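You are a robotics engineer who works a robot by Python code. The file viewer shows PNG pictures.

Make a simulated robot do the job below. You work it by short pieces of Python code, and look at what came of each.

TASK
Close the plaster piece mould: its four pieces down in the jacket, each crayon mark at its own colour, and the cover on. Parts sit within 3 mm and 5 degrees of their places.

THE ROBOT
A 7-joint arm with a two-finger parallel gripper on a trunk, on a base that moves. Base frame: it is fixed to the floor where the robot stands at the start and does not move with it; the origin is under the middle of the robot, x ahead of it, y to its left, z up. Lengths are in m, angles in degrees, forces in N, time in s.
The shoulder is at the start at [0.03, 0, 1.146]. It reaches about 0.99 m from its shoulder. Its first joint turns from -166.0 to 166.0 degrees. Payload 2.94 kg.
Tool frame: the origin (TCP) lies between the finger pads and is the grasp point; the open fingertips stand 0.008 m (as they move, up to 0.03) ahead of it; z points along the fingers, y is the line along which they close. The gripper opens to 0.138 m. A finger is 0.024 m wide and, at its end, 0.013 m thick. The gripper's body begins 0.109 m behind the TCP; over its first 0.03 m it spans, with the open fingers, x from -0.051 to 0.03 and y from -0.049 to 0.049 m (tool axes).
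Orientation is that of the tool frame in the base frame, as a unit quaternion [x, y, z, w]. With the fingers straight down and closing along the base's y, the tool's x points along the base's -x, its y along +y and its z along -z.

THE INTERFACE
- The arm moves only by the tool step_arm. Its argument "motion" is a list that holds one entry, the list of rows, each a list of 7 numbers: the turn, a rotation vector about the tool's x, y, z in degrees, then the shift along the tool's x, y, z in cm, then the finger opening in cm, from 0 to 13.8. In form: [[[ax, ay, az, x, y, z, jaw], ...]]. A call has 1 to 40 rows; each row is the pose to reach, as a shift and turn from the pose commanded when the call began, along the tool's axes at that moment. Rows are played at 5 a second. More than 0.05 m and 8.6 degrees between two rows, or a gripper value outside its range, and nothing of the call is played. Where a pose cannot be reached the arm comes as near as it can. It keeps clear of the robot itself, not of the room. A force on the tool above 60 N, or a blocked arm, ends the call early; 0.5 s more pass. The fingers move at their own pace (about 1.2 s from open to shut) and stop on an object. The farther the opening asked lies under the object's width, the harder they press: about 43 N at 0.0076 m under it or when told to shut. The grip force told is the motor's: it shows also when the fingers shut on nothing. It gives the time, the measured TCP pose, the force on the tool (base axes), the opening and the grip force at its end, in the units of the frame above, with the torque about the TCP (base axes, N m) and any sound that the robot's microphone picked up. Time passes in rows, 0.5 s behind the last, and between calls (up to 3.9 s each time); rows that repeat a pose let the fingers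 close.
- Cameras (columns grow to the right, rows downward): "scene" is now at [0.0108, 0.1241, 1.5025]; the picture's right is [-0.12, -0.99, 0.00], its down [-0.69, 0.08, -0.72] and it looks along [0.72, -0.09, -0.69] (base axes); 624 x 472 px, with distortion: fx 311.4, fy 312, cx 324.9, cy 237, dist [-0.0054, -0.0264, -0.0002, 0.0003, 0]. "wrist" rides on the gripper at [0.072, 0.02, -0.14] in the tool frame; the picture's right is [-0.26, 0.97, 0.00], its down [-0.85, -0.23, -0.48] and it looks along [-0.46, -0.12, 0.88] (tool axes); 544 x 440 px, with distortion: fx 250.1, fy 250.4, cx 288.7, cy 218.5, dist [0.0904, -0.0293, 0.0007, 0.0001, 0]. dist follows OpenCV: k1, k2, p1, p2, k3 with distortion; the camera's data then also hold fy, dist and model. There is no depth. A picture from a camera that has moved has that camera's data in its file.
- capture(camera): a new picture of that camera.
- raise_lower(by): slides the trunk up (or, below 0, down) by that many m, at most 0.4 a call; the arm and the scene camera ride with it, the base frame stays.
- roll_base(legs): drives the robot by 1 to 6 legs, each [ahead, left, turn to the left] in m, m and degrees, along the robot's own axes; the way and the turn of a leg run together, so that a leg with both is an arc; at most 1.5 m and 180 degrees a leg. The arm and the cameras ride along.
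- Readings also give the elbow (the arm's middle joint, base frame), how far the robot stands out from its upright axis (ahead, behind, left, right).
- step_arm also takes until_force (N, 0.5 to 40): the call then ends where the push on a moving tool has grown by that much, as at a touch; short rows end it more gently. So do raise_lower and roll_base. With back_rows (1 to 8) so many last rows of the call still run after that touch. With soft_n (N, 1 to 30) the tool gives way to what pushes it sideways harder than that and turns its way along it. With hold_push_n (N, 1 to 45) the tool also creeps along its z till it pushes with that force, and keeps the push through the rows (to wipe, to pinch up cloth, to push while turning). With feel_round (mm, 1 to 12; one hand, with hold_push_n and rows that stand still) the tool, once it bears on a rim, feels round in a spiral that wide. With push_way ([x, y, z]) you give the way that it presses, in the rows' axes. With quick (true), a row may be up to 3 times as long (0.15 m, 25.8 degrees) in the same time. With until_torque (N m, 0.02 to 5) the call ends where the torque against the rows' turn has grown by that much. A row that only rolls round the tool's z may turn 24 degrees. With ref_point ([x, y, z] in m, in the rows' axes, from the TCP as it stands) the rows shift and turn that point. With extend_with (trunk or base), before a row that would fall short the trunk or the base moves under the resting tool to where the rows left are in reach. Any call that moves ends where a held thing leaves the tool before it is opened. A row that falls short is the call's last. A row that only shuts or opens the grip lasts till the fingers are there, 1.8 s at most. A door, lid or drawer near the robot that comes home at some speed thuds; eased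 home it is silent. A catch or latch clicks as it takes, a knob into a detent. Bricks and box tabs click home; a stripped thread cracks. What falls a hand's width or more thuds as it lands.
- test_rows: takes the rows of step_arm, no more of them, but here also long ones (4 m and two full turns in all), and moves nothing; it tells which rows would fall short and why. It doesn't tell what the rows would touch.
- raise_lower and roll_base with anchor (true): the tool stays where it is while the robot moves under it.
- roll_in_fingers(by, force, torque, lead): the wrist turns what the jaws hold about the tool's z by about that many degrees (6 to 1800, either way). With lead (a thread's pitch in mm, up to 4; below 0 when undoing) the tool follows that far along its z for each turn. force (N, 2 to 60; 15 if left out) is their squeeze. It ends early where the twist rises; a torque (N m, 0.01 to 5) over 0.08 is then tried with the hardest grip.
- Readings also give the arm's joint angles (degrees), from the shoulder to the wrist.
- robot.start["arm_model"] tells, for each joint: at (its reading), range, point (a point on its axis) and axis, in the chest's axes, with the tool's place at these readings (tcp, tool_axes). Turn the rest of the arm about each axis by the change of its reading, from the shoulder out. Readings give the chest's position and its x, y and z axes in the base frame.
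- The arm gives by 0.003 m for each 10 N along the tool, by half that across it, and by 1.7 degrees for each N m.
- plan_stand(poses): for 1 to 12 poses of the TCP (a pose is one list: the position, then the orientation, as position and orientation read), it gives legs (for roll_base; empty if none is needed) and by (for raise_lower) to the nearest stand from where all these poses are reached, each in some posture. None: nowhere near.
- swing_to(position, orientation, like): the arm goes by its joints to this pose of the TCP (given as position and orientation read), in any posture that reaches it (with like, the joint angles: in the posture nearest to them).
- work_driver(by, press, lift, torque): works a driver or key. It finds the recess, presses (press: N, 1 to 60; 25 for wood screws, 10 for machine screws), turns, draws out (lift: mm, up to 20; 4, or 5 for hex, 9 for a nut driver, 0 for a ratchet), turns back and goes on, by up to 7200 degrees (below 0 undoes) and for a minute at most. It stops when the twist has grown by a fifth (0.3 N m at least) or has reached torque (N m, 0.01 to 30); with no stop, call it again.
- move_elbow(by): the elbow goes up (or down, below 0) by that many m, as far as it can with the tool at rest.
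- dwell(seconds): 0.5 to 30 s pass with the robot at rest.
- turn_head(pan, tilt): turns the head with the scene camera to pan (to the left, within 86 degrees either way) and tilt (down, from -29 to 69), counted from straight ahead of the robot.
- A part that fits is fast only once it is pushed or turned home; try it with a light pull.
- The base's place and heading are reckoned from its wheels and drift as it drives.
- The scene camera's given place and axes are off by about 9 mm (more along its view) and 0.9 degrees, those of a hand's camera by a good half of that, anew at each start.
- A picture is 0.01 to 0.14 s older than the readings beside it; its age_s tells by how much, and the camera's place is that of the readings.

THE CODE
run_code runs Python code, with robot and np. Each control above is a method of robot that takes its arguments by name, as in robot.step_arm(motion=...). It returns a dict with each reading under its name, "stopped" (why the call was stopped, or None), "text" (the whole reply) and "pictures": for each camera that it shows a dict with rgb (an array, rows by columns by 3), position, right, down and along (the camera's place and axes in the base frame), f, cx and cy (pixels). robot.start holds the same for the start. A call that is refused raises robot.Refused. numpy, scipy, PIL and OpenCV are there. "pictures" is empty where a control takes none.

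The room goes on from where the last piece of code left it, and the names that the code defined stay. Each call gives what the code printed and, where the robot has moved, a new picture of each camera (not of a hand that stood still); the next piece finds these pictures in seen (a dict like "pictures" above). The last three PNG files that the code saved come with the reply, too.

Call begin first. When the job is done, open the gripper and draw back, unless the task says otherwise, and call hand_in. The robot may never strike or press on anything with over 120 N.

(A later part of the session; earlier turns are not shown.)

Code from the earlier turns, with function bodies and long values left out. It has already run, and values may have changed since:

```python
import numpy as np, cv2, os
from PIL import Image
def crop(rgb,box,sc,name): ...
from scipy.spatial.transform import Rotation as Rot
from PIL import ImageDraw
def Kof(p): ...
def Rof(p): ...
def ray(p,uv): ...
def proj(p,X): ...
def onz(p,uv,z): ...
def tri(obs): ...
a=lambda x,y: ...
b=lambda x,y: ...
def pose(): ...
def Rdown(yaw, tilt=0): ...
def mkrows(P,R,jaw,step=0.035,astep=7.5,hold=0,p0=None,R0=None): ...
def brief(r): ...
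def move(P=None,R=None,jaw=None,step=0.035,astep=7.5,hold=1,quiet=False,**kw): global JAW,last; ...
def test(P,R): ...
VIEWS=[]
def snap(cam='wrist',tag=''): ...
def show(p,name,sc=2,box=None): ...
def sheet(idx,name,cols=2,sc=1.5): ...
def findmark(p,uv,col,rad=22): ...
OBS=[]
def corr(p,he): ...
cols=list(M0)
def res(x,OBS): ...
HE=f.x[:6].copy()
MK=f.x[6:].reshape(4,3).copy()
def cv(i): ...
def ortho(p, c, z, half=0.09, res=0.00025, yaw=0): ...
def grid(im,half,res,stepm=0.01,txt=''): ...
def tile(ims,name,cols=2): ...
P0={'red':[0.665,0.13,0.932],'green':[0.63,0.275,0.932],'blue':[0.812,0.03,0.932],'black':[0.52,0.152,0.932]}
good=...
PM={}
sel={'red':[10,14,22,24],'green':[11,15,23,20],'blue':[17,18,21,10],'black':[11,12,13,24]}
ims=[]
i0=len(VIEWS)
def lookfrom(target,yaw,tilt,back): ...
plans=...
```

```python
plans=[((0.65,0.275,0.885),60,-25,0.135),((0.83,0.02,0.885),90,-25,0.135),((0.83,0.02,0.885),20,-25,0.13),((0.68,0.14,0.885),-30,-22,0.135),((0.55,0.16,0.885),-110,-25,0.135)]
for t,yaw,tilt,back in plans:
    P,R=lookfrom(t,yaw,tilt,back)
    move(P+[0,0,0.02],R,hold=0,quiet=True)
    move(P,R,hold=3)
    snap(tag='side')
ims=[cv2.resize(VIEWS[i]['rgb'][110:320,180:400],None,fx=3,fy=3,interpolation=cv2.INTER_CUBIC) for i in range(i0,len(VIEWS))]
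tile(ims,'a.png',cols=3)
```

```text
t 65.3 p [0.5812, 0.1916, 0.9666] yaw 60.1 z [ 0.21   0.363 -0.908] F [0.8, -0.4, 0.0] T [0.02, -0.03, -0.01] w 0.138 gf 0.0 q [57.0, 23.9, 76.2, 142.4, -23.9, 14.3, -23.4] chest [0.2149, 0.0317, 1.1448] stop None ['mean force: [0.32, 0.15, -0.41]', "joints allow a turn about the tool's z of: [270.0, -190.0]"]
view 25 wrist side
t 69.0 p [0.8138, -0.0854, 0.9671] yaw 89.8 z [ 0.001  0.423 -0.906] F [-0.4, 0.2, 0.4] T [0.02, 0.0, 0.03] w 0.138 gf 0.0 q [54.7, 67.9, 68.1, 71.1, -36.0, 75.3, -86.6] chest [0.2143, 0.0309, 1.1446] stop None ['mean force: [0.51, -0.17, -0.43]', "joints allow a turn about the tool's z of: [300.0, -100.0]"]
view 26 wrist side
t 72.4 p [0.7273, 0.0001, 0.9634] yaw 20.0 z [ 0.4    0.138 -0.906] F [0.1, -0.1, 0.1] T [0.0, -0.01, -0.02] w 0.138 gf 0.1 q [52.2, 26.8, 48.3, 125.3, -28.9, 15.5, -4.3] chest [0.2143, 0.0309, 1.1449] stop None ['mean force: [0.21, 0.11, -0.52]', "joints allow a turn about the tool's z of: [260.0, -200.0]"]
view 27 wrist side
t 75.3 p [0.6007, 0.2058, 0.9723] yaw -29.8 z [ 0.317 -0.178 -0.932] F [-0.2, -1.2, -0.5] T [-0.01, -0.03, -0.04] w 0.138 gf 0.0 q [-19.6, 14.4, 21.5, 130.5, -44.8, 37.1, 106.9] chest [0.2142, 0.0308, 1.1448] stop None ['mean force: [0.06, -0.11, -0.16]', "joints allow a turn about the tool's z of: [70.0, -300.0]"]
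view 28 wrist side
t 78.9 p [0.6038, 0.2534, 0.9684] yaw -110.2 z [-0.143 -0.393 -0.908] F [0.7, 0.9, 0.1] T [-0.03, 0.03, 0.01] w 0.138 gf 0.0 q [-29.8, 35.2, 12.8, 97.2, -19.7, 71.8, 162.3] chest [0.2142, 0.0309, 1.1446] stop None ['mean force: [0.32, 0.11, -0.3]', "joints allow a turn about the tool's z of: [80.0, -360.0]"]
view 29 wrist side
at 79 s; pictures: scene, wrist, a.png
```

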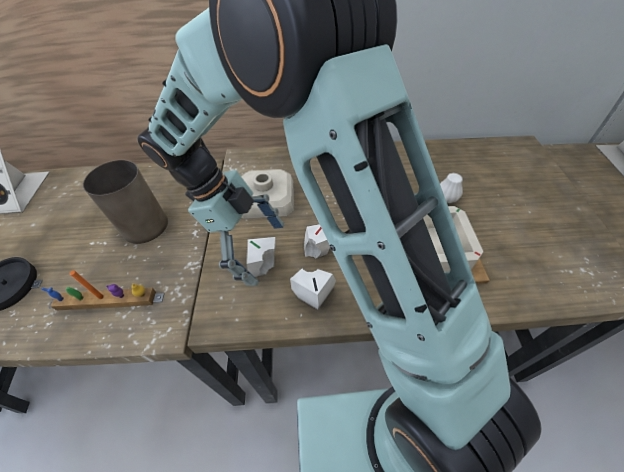

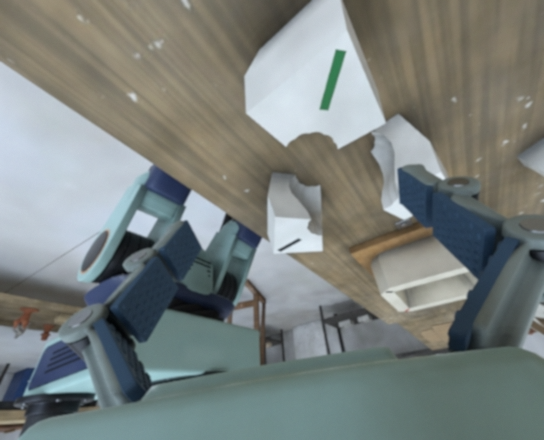

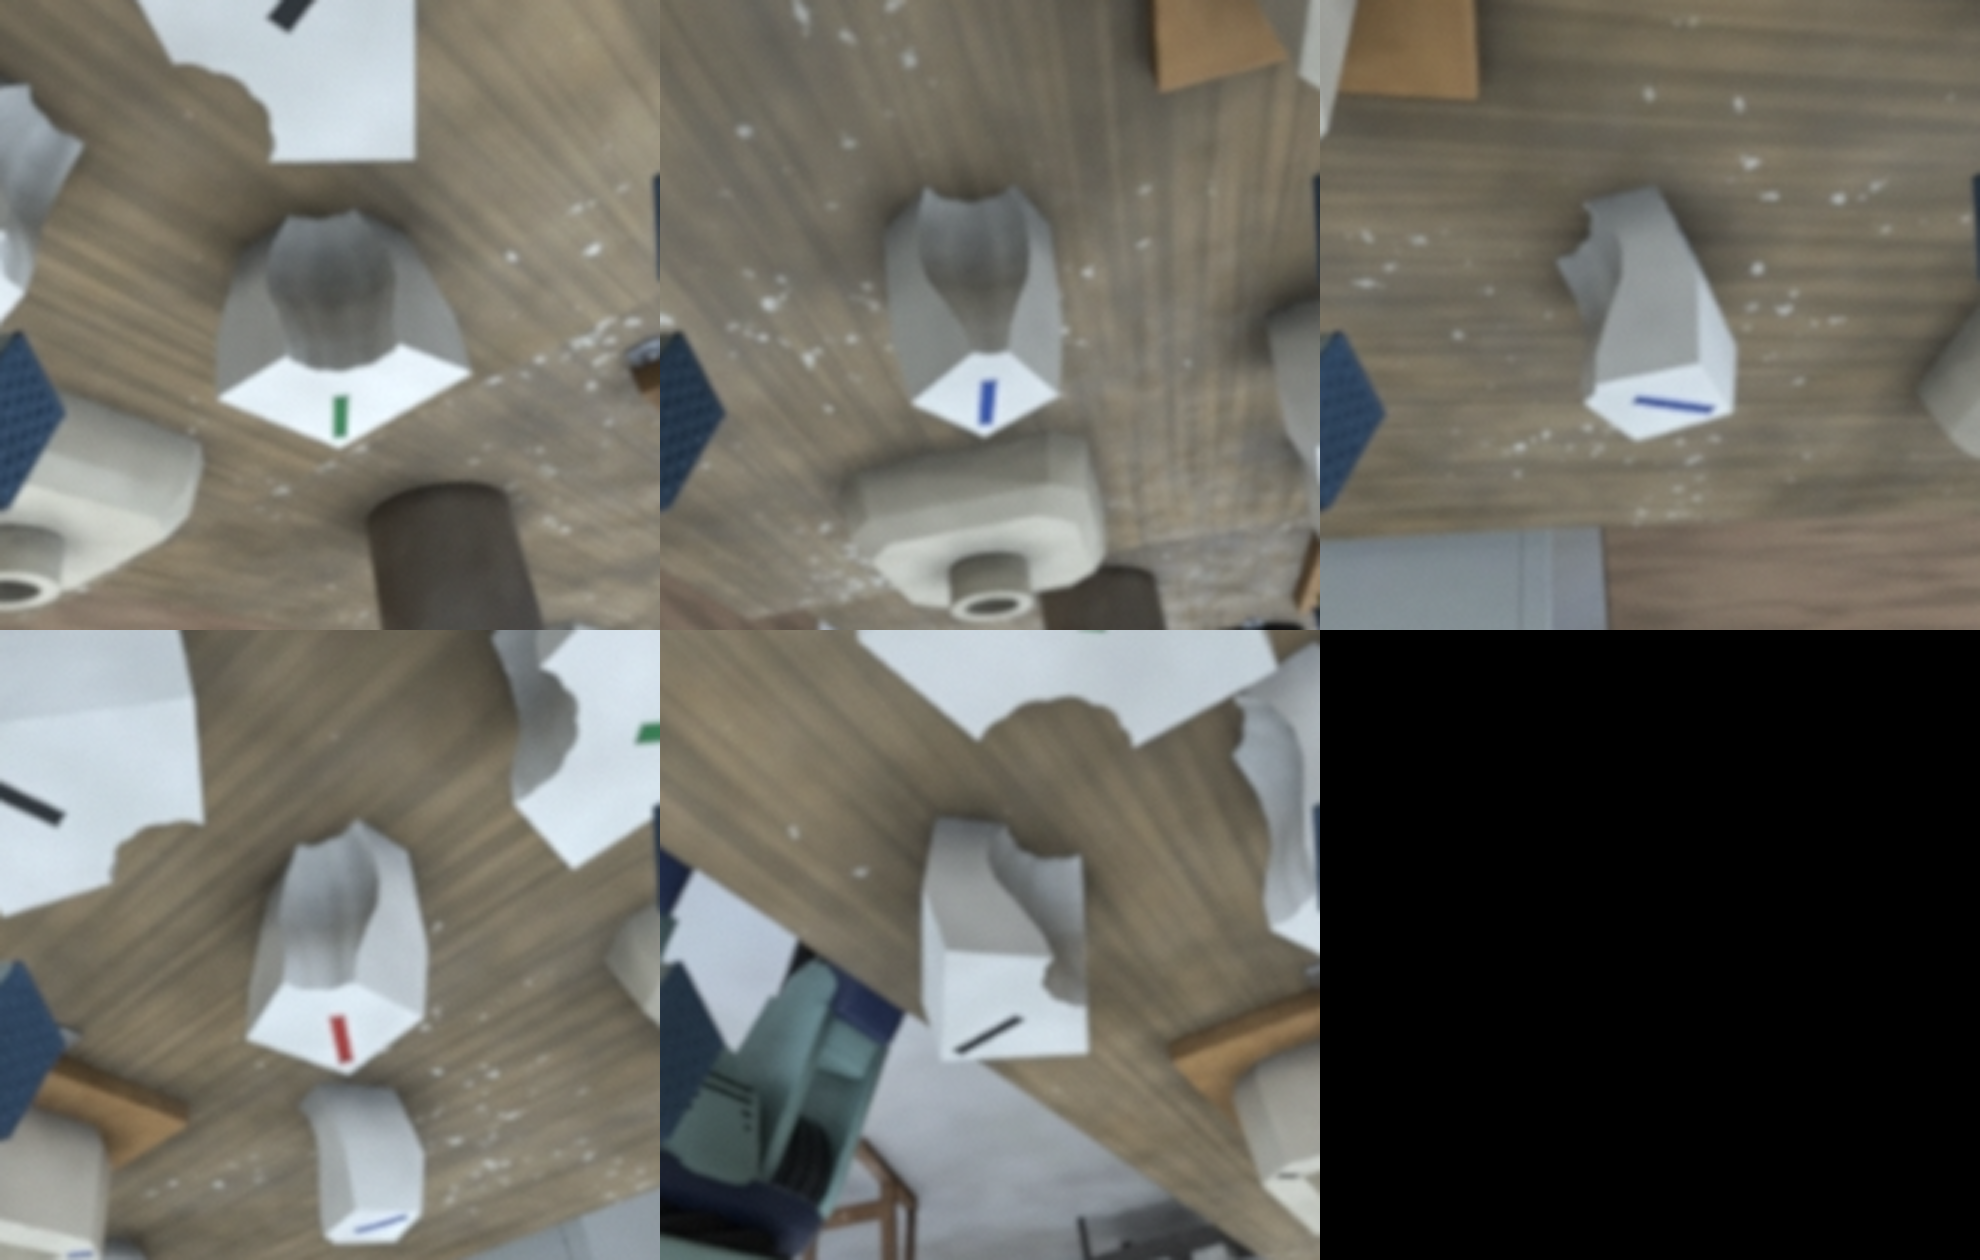

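```python
GM=np.ones((440,544),np.uint8)
cv2.fillPoly(GM,[np.array([(0,440),(20,410),(95,395),(52,320),(120,250),(190,212),(208,248),(150,345),(160,378),(390,340),(442,343),(455,300),(472,275),(392,205),(392,160),(430,158),(485,172),(490,200),(544,205),(544,440)])],0)
def orthoW(p,x0,x1,y0,y1,z,res):
    xs=np.arange(x0,x1,res);ys=np.arange(y0,y1,res)
    X,Y=np.meshgrid(xs,ys,indexing='ij')
    P=np.stack([X,Y,np.full_like(X,z)],-1).reshape(-1,3)
    c=(P-p['position'])@Rof(p)
    uv=fproj(p,c).reshape(X.shape+(2,)).astype(np.float32)
    im=cv2.remap(p['rgb'],uv[...,0],uv[...,1],cv2.INTER_LINEAR)
    m=cv2.remap(GM,uv[...,0],uv[...,1],cv2.INTER_NEAREST)
    d=P-p['position'];dist=np.linalg.norm(d,axis=1)
    ok=(c[:,2]>0)&(np.hypot(c[:,0],c[:,1])<1.4*c[:,2])&(-d[:,2]/dist>0.6)
    return im,(m>0)&ok.reshape(X.shape)
def fproj(p,c):
    k1,k2,p1,p2,k3=p['dist'];z=np.maximum(c[:,2],1e-3);x=c[:,0]/z;y=c[:,1]/z;r2=x*x+y*y
    g=1+k1*r2+k2*r2*r2
    return np.c_[p['f']*(x*g+2*p1*x*y+p2*(r2+2*x*x))+p['cx'],p['fy']*(y*g+p1*(r2+2*y*y)+2*p2*x*y)+p['cy']]
def proj(p,X):
    X=np.array(X,float).reshape(-1,3)
    return fproj(p,(X-np.array(p['position']))@Rof(p))
def hp(im):
    g=im.astype(np.float32).mean(2); return cv2.GaussianBlur(g,(0,0),1.0)-cv2.GaussianBlur(g,(0,0),5)
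for z in np.arange(0.835,0.862,0.003):
    A=[orthoW(cv(i),0.74,0.93,0.04,0.16,z,0.001) for i in (17,18,19,21,26,27,16,20)]
    sc=[]
    for i in range(len(A)):
        for j in range(i):
            m=A[i][1]&A[j][1]&(A[i][0][...,0].astype(int)-A[i][0][...,2]>0)&(A[j][0][...,0].astype(int)-A[j][0][...,2]>0)
            m=cv2.erode(cv2.morphologyEx(m.astype(np.uint8),cv2.MORPH_CLOSE,np.ones((7,7))),np.ones((13,13)))>0
            if m.sum()>1500: sc.append(np.corrcoef(hp(A[i][0])[m],hp(A[j][0])[m])[0,1])
    print(round(z,3),np.mean(sc),len(sc))
```

```text
0.835 0.2968787776335014 27
0.838 0.5299980387817601 27
0.841 0.5532166904412064 27
0.844 0.3747747078320775 27
0.847 0.24607133430094733 27
0.85 0.2308079122229074 25
0.853 0.23638018300475055 20
0.856 0.2242017619602228 20
0.859 0.2042561859998521 20
0.862 0.15140638106512622 20
at 79 s; pictures: none, as the robot has not moved
```

```python
ZT=0.840
X0,X1,Y0,Y1,RS=0.44,1.06,-0.45,0.42,0.001
NV=len(VIEWS)
def tablemask(im,m):
    f=cv2.GaussianBlur(im,(0,0),1.5).astype(int)
    t=((f[...,0]-f[...,2])>4)&((f[...,0]-f[...,2])<62)&(f.mean(2)<160)&(f.mean(2)>60)
    t=cv2.morphologyEx(t.astype(np.uint8),cv2.MORPH_CLOSE,np.ones((11,11)))
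    return (t>0)&m
ORT=[]
for i in range(NV):
    im,m=orthoW(cv(i),X0,X1,Y0,Y1,ZT,RS);m=tablemask(im,m)
    ORT.append((hp(im),cv2.erode(m.astype(np.uint8),np.ones((33,33)))>0,im))
TR=[]  # tracks: list of (view,uv)
taken=np.zeros(ORT[0][0].shape,bool)
for i in range(NV):
    g,m,_=ORT[i]
    pts=cv2.goodFeaturesToTrack(g,40,0.03,14,mask=(m&~taken).astype(np.uint8),blockSize=9)
    if pts is None: continue
    for u,v in pts.reshape(-1,2).astype(int):
        if u<22 or v<22 or u>g.shape[1]-23 or v>g.shape[0]-23: continue
        T=g[v-12:v+13,u-12:u+13]
        if cv2.cornerMinEigenVal(T,15)[12,12]<0.35: continue
        tr=[]
        for j in range(NV):
            if not ORT[j][1][v,u]: continue
            if j==i: du=dv=0
            else:
                c=cv2.matchTemplate(ORT[j][0][v-19:v+20,u-19:u+20],T,cv2.TM_CCOEFF_NORMED)
                b_,a_=np.unravel_index(c.argmax(),c.shape)
                if c.max()<0.8 or not(0<a_<14 and 0<b_<14): continue
                du=a_-7+0.5*(c[b_,a_-1]-c[b_,a_+1])/(c[b_,a_-1]-2*c[b_,a_]+c[b_,a_+1])
                dv=b_-7+0.5*(c[b_-1,a_]-c[b_+1,a_])/(c[b_-1,a_]-2*c[b_,a_]+c[b_+1,a_])
            tr.append((j,proj(cv(j),[X0+(v+dv)*RS,Y0+(u+du)*RS,ZT])[0]))
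        if len(tr)>=3:
            TR.append((np.array([X0+v*RS,Y0+u*RS]),tr)); taken[max(0,v-12):v+12,max(0,u-12):u+12]=True
print(len(TR),np.bincount([j for _,tr in TR for j,_ in tr],minlength=NV))
```

```text
306 [ 77  68  75  55  98  30  37  82  41  64 100  96  95  63  96  83 102 107 119  62  55 127 106  70  87  39  53  45  36  39]
at 79 s; pictures: none, as the robot has not moved
```

```python
from scipy.sparse import lil_matrix
MOBS=[(i,cols.index(c),uv) for i,c,uv in OBS]
for k,c in enumerate(cols):
    for i in good[c]:
        if c=='black': 
            uv=findmark(VIEWS[i],proj(cv(i),PM[c]+[-0.001,0.001,0])[0],c,rad=24)
        else: uv=findmark(VIEWS[i],proj(cv(i),PM[c])[0],c,rad=26)
        if uv is not None and np.linalg.norm(uv-proj(cv(i),PM[c])[0])<5: MOBS.append((i,4+k,uv))
NT=len(TR)
ov=np.array([j for _,tr in TR for j,_ in tr]+[o[0] for o in MOBS])
op=np.array([k for k,(_,tr) in enumerate(TR) for _ in tr]+[NT+o[1] for o in MOBS])
ouv=np.array([u for _,tr in TR for _,u in tr]+[o[2] for o in MOBS])
RV=np.array([Rof(p) for p in VIEWS]);PV=np.array([p['position'] for p in VIEWS]);TV=np.array([p['tcp'] for p in VIEWS])
def cams(he,dv):
    R=RV@Rot.from_rotvec(he[3:]).as_matrix();P=PV+RV@he[:3]
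    D=Rot.from_rotvec(dv[:,3:]).as_matrix()
    return D@R, TV+np.einsum('nij,nj->ni',D,P-TV)+dv[:,:3]
def unpack(x):
    he=x[:6];zt=x[6];dv=x[7:7+6*NV].reshape(NV,6);o=7+6*NV
    T=x[o:o+2*NT].reshape(NT,2);M=x[o+2*NT:].reshape(8,3)
    return he,zt,dv,np.r_[np.c_[T,np.full(NT,zt)],M]
def resBA(x):
    he,zt,dv,X=unpack(x);R,P=cams(he,dv)
    c=np.einsum('ni,nij->nj',X[op]-P[ov],R[ov])
    e=(fproj(VIEWS[0],c)-ouv)/0.35
    n=np.linalg.norm(e,axis=1,keepdims=True);e=e*np.sqrt(np.log1p((n/1.5)**2))*1.5/np.maximum(n,1e-9)
    return np.r_[e.ravel(),(dv/np.r_[[0.0008]*3,[0.003]*3]).ravel(),he/np.r_[[0.004]*3,[0.01]*3]]
x0=np.r_[HE,ZT,np.zeros(6*NV),np.array([t[0] for t in TR]).ravel(),MK.ravel(),np.array([PM[c] for c in cols]).ravel()]
Sp=lil_matrix((2*len(ov)+6*NV+6,len(x0)),dtype=int);o=7+6*NV
for n,(v,k) in enumerate(zip(ov,op)):
    Sp[2*n:2*n+2,:7]=1;Sp[2*n:2*n+2,7+6*v:13+6*v]=1
    if k<NT:Sp[2*n:2*n+2,o+2*k:o+2*k+2]=1
    else:Sp[2*n:2*n+2,o+2*NT+3*(k-NT):o+2*NT+3*(k-NT)+3]=1
for k in range(6*NV):Sp[2*len(ov)+k,7+k]=1
for k in range(6):Sp[2*len(ov)+6*NV+k,k]=1
from scipy.optimize._numdiff import approx_derivative,group_columns
import scipy.sparse as sps, scipy.sparse.linalg as spl
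def GN(fun,x,Sp,it=25):
    Sp=Sp.tocsr();g=group_columns(Sp);lam=1e-3;r=fun(x)
    for k in range(it):
        J=approx_derivative(fun,x,sparsity=(Sp,g),abs_step=1e-6,method='2-point');H=(J.T@J).tocsc()
        for _ in range(8):
            d=spl.spsolve(H+lam*sps.diags(H.diagonal()+1e-9),-J.T@r);r2=fun(x+d)
            if r2@r2<r@r: x=x+d;r=r2;lam/=10;break
            lam*=10
    return x,r
xb,rb=GN(resBA,x0,Sp)
he,zt,dv,X=unpack(xb)
print('he',he[:3],np.degrees(he[3:]),'zt',zt,'med res px',np.median(np.linalg.norm(rb[:2*len(ov)].reshape(-1,2),axis=1))*0.35)
print(X[NT:]);print(np.c_[dv[:,:3]*1000,np.degrees(dv[:,3:])].round(2))
```

```text
he [-0.0004  0.0006 -0.0027] [-0.1474 -0.2039 -0.3432] zt 0.8401815772295199 med res px 0.14231673828013083
[[   0.5828   -0.212     0.9207]
 [   0.7149   -0.215     0.9206]
 [   0.7179   -0.083     0.921 ]
 [   0.5859   -0.0799    0.9208]
 [   0.6877    0.1354    0.9182]
 [   0.6588    0.2862    0.9178]
 [   0.8355    0.0267    0.918 ]
 [  -6.3653  -39.8193 -135.271 ]]
[[-0.84  0.4   0.21  0.05  0.09  0.04]
 [-0.09  0.28 -0.31 -0.05  0.03  0.08]
 [ 1.05 -0.35 -0.14  0.03 -0.1   0.04]
 [ 0.28 -0.22  0.66  0.11 -0.01 -0.03]
 [ 1.17  0.19  1.08  0.04 -0.09 -0.08]
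 [-0.36  0.33 -0.44  0.14 -0.   -0.06]
 [ 0.16  0.18 -0.17  0.    0.    0.01]
 [-0.73  0.7   0.44  0.2  -0.06 -0.06]
 [ 0.42  1.04 -1.45  0.08 -0.02  0.02]
 [-0.11 -0.19  0.15  0.07 -0.07  0.05]
 [ 0.04  0.32 -0.39  0.11  0.02  0.11]
 [ 0.96  0.3  -0.36 -0.12 -0.06 -0.01]
 [-1.17  0.11  0.25  0.28  0.09  0.01]
 [ 0.33 -0.35 -0.17  0.09  0.02  0.1 ]
 [-0.84 -0.26  0.76  0.1   0.04 -0.08]
 [-0.92 -1.32  0.21 -0.01  0.06  0.08]
 [-0.21 -2.09  0.48  0.05 -0.02  0.  ]
 [ 0.59 -0.67 -0.06 -0.04  0.01  0.02]
 [-0.92  0.44  0.57  0.   -0.04  0.03]
 [-0.15 -0.04 -0.6   0.01  0.11  0.05]
 [ 0.   -0.6   0.84 -0.16 -0.08 -0.04]
 [-0.15 -0.11  0.61  0.05  0.05  0.1 ]
 [ 0.03 -0.05  0.32 -0.03 -0.07 -0.  ]
 [ 0.35 -0.04 -0.27 -0.13 -0.03 -0.08]
 [-0.36 -1.    0.13 -0.02  0.02  0.13]
 [-0.07 -0.7  -0.55  0.   -0.05 -0.02]
 [-0.91  0.14  0.84 -0.01  0.01  0.01]
 [ 0.3   1.2  -0.72 -0.02 -0.21 -0.1 ]
 [-0.66  0.21  0.47 -0.    0.06  0.01]
 [-0.12  0.53 -0.16  0.08  0.02 -0.09]]
at 79 s; pictures: none, as the robot has not moved
```

```python
HE=he.copy();RC,PC=cams(he,dv);CAM={}
for i in range(NV):
    q=dict(VIEWS[i]);q['position']=PC[i];q['right'],q['down'],q['along']=RC[i].T;CAM[i]=q
def cv(i):
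    if i in CAM: return CAM[i]
    return corr(VIEWS[i],HE) if VIEWS[i]['cam']=='wrist' else VIEWS[i]
MK=X[NT:NT+4].copy();JC=MK.mean(0)
d=(MK[1]-MK[0])+(MK[2]-MK[3]);e=(MK[3]-MK[0])+(MK[2]-MK[1]);print(JC,np.degrees(np.arctan2(d[1],d[0])),np.degrees(np.arctan2(-e[0],e[1])))
JY=-1.32
for k,c in enumerate(cols[:3]):PM[c]=X[NT+4+k].copy()
PM['black']=np.array([0.543,0.157,0.918]);ZTOP=0.918
sel={'red':[10,14,22,24,12,13,15,28],'green':[11,15,23,10,25,29,16],'blue':[17,18,21,26,27,19],'black':[11,12,13,24,14,15,29]}
ims=[]
for c in sel:
    m=np.median([ortho(cv(i),PM[c],ZTOP,half=0.06,res=0.0002) for i in sel[c]],0).astype(np.uint8)
    ims.append(grid(m,0.06,0.0002,txt=c))
tile(ims,'a.png')
ims=[]
for z in [JC[2],0.880,0.877,0.874]:
    m=np.median([ortho(cv(i),JC,z,half=0.085,yaw=JY).astype(float) for i in [0,1,2,3,5,6,7,9]],0).astype(np.uint8)
    ims.append(grid(m,0.085,0.00025,txt=str(z)))
tile(ims,'b.png')
```

```text
[ 0.6504 -0.1475  0.9208] -1.3202483235300884 -1.3322726315975504
at 79 s; pictures: a.png, b.png
```

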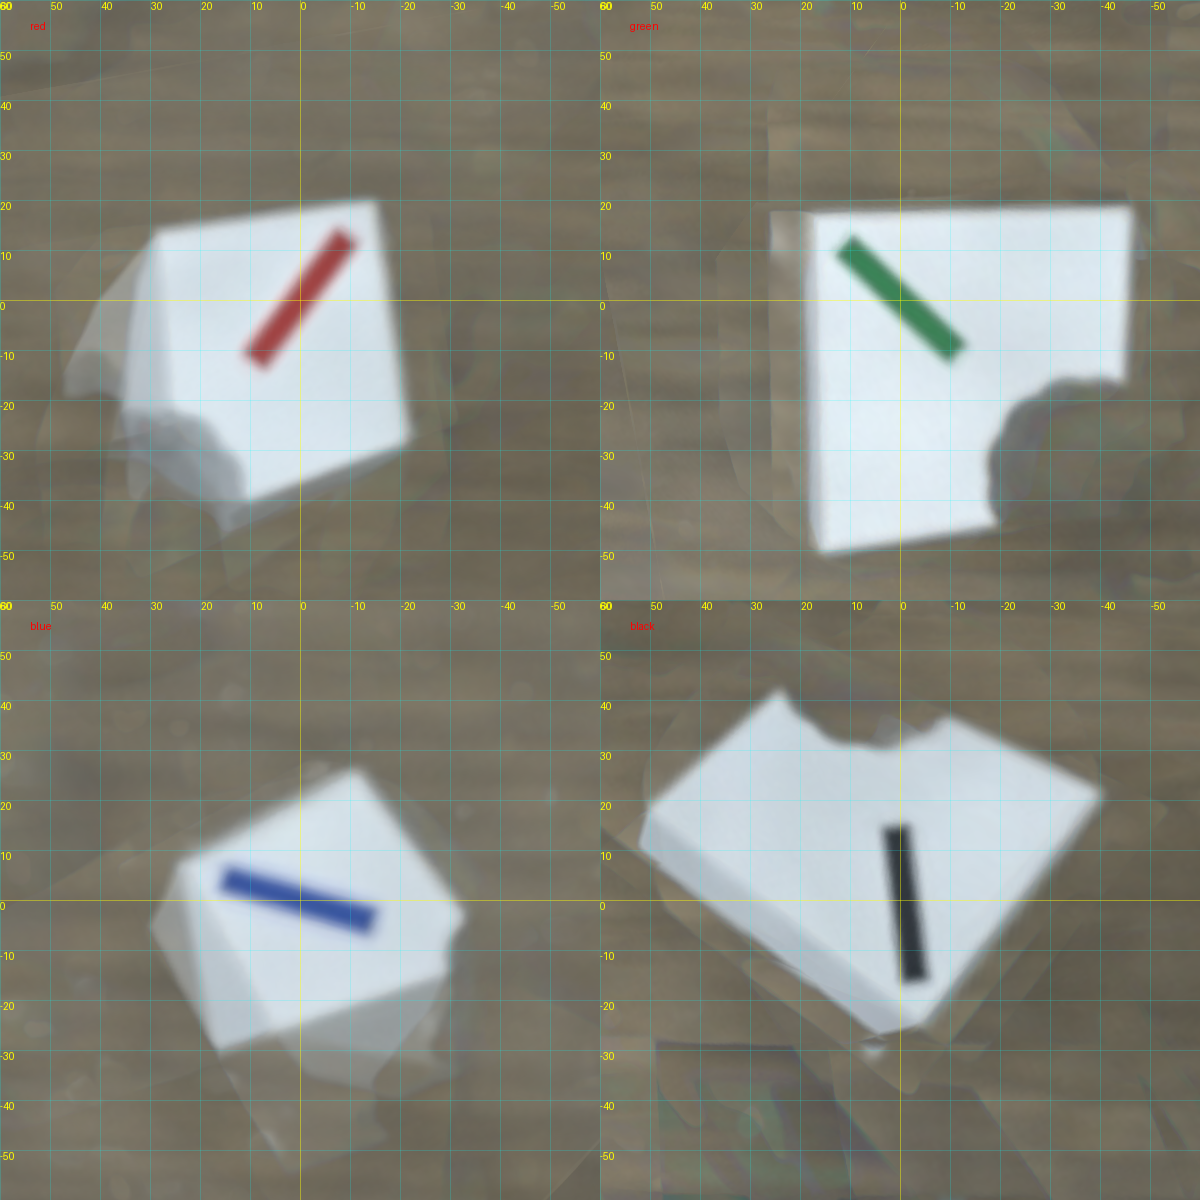

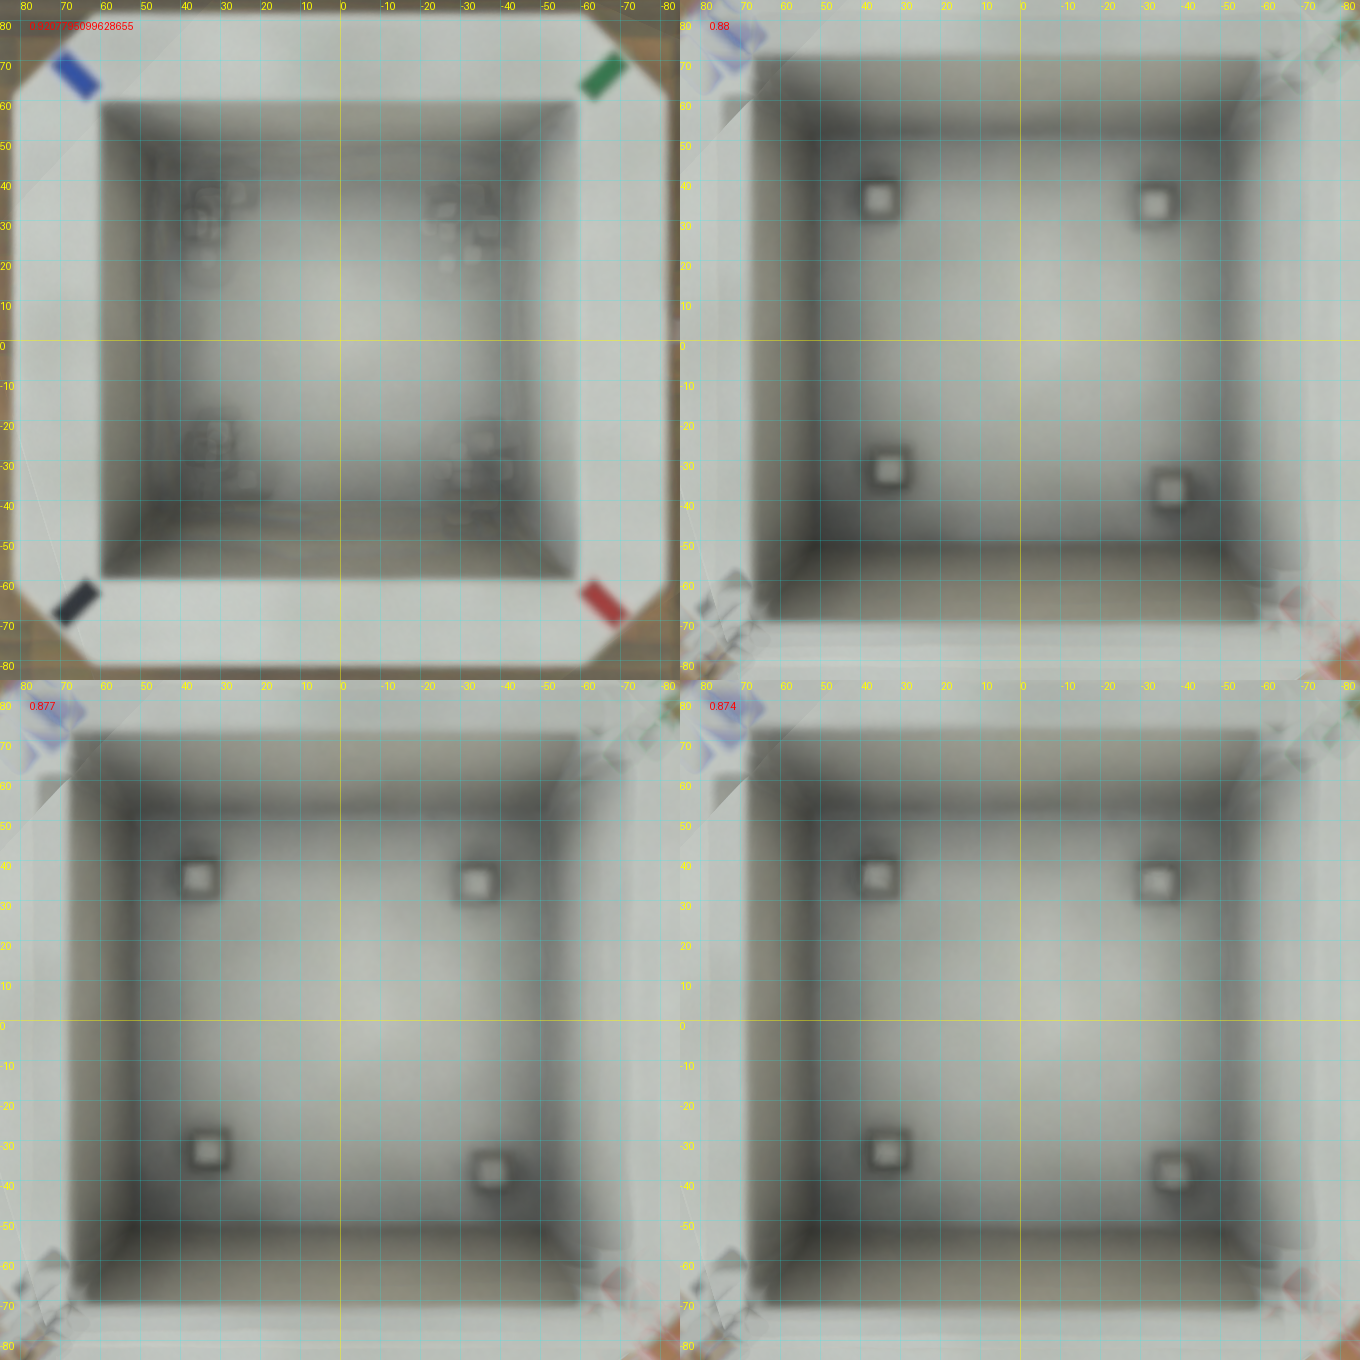

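```python
SG={'red':(-1,-1),'green':(1,-1),'blue':(1,1),'black':(-1,1)}
TOPS={'red':[(20.3,-15),(13.6,29),(-21.5,25.5),(-40,11),(-27.7,-22)],
'green':[(17.5,17),(18.6,-46),(-16.5,-44.7),(-45,-19),(-50.7,15.8)],
'blue':[(7.3,23.7),(26.7,-11),(-2.7,-32.7),(-14,-29.7),(-25.5,6)],
'black':[(-25.3,-4),(21.3,-40.3),(36.7,-9.3),(42.3,24.3),(17.7,50.7)]}
YAW={'red':98.5,'green':91.,'blue':28.8,'black':52.}
AT=0.0539;H=0.078
def rz(a): return Rot.from_euler('z',a,degrees=True)
POSE={};LOC={}
for c in cols:
    W=np.c_[np.array(TOPS[c])/1000+PM[c][:2],np.zeros(5)]
    o=W[0]-rz(YAW[c]).apply([SG[c][0]*AT,SG[c][1]*AT,0]);o[2]=ZT
    POSE[c]=(o,rz(YAW[c]));LOC[c]=rz(YAW[c]).inv().apply(W-o)[:,:2]
    print(c,o,(LOC[c]*1000).round(1).tolist())
def piece_edges(c,lean=(0,0),zw=0.046,aw=0.0595,ab=0.0515,at=AT):
    L=LOC[c];sx,sy=SG[c];E=[]
    lev=[(H,at),(zw,aw),(0,ab)]
    cor=[np.array([sx*a,sy*a,z]) for z,a in lev]
    E+=[(cor[0],cor[1]),(cor[1],cor[2])]
    for (o,i),ln in zip([(L[1],L[2]),(L[4],L[3])],lean):
        ax=0 if abs(o[0])>abs(o[1]) else 1;ot=1-ax;sg=np.sign(o[ax])
        sl=(o[ot]-i[ot])/(abs(o[ax])-abs(i[ax]))
        def pt(a,z):
            p=np.zeros(3);p[ax]=sg*a;p[ot]=o[ot]+sl*(a-abs(o[ax]))+ln*(H-z);p[2]=z;return p
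        v=[pt(a,z) for z,a in lev]
        E+=[(v[0],v[1]),(v[1],v[2])]+[(cor[k],v[k]) for k in range(3)]+[(v[0],pt(abs(i[ax]),H)),(v[2],pt(0.022,0))]
    return E
def overlay(p,E,cen,size=0.075,out=460,txt='',col=(255,0,255,150)):
    c=proj(p,cen)[0];hw=size*p['f']/np.linalg.norm(cen-p['position'])*1.05;sc=out/(2*hw)
    M=np.array([[sc,0,out/2-sc*c[0]],[0,sc,out/2-sc*c[1]]])
    im=Image.fromarray(cv2.warpAffine(p['rgb'],M,(out,out),flags=cv2.INTER_CUBIC));d=ImageDraw.Draw(im,'RGBA')
    for a,b in E:
        uv=proj(p,np.linspace(a,b,6))*sc+M[:,2];d.line([tuple(u) for u in uv],fill=col)
    d.text((5,5),txt,fill=(255,255,0,255))
    return np.array(im)
def W_(c,E,P=None):
    o,R=P or POSE[c];return [(R.apply(a)+o,R.apply(b)+o) for a,b in E]
def cen(c,P=None):
    o,R=P or POSE[c];return R.apply([SG[c][0]*0.03,SG[c][1]*0.03,0.04])+o
side={'red':[28,15,17,24],'green':[25,16,22,10],'blue':[26,27,19,11],'black':[29,15,14,22]}
tile([overlay(cv(i),W_(c,piece_edges(c)),cen(c),size=0.065,txt=c+str(i)) for c in cols for i in side[c]],'a.png',cols=4)
```

```text
red [0.6467 0.1658 0.84  ] [[-53.9, -53.9], [-9.4, -53.8], [-7.7, -18.5], [-19.3, 1.9], [-53.7, -5.4]]
green [0.6234 0.2483 0.84  ] [[53.9, -53.9], [-9.1, -53.9], [-7.2, -18.8], [19.0, 9.2], [53.9, 14.3]]
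blue [ 0.8215 -0.0228  0.84  ] [[53.9, 53.9], [54.2, 14.1], [18.0, 9.3], [9.5, 17.4], [16.6, 54.2]]
black [0.5934 0.1623 0.84  ] [[-53.9, 53.9], [-53.8, -5.2], [-19.9, 1.8], [10.0, 18.1], [15.7, 53.7]]
at 79 s; pictures: a.png
```

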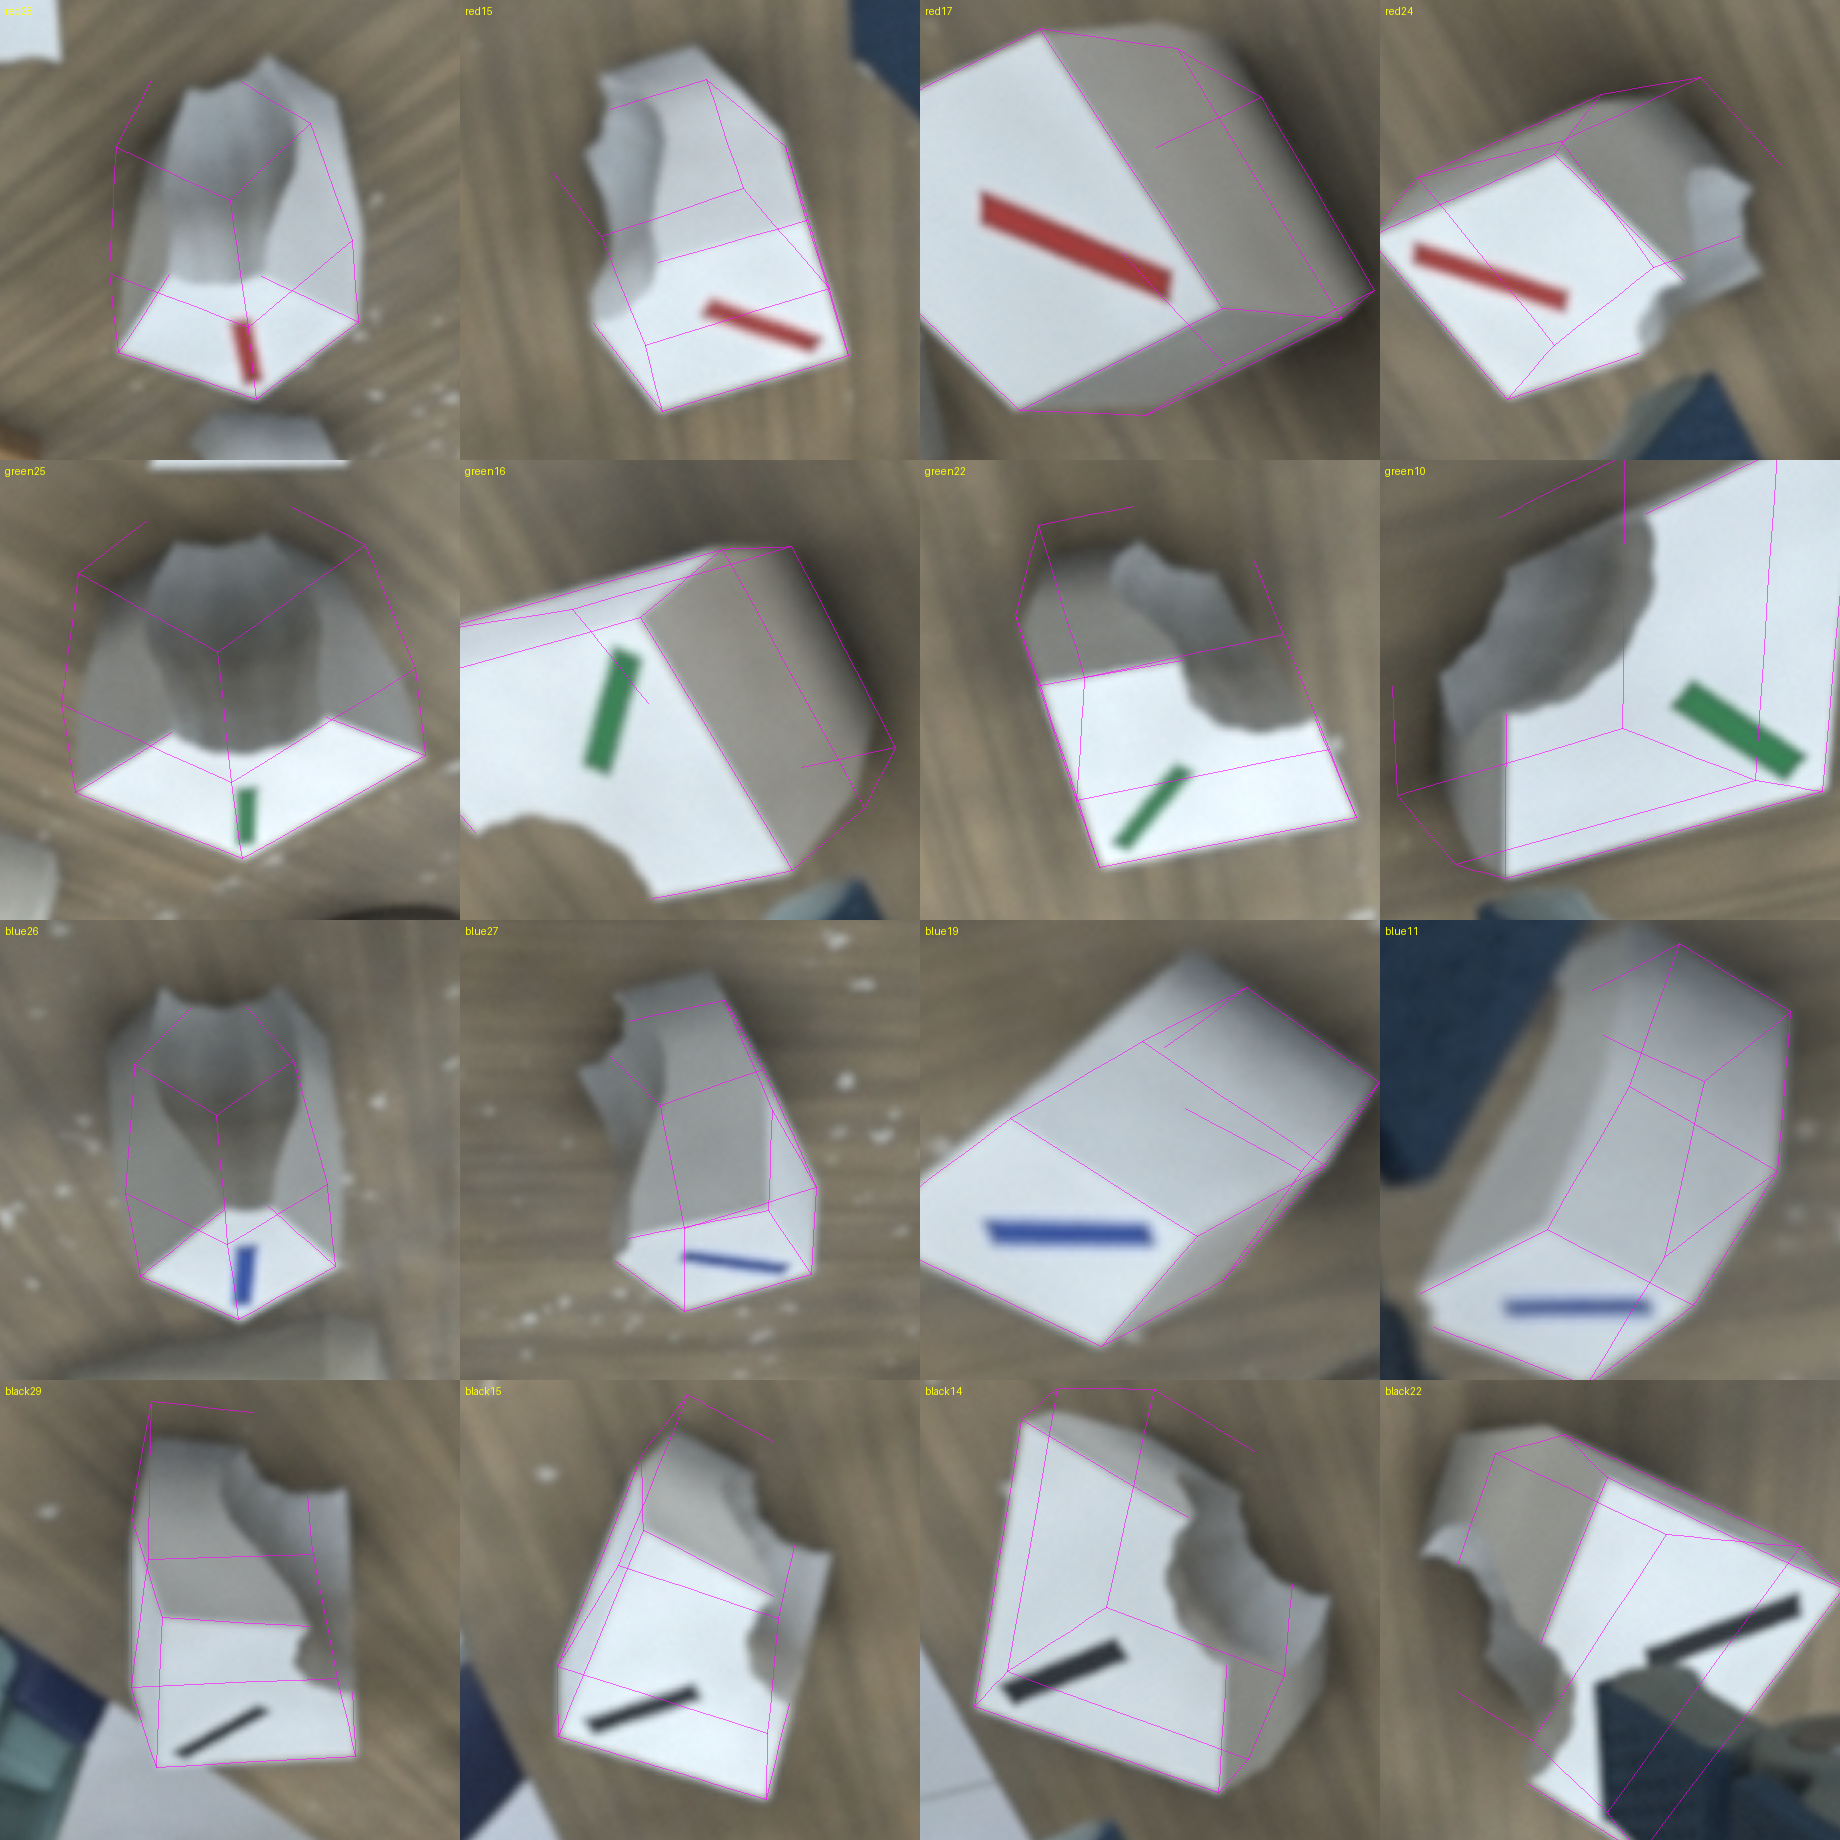

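```python
k=0.17
LEAN={'red':(k,-k),'green':(k,-k),'blue':(-k,-k),'black':(-k,-k)}
tile([overlay(cv(i),W_(c,piece_edges(c,LEAN[c])),cen(c),size=0.065,txt=c+str(i)) for c in cols for i in side[c]],'a.png',cols=4)
```

```text
at 79 s; pictures: a.png
```

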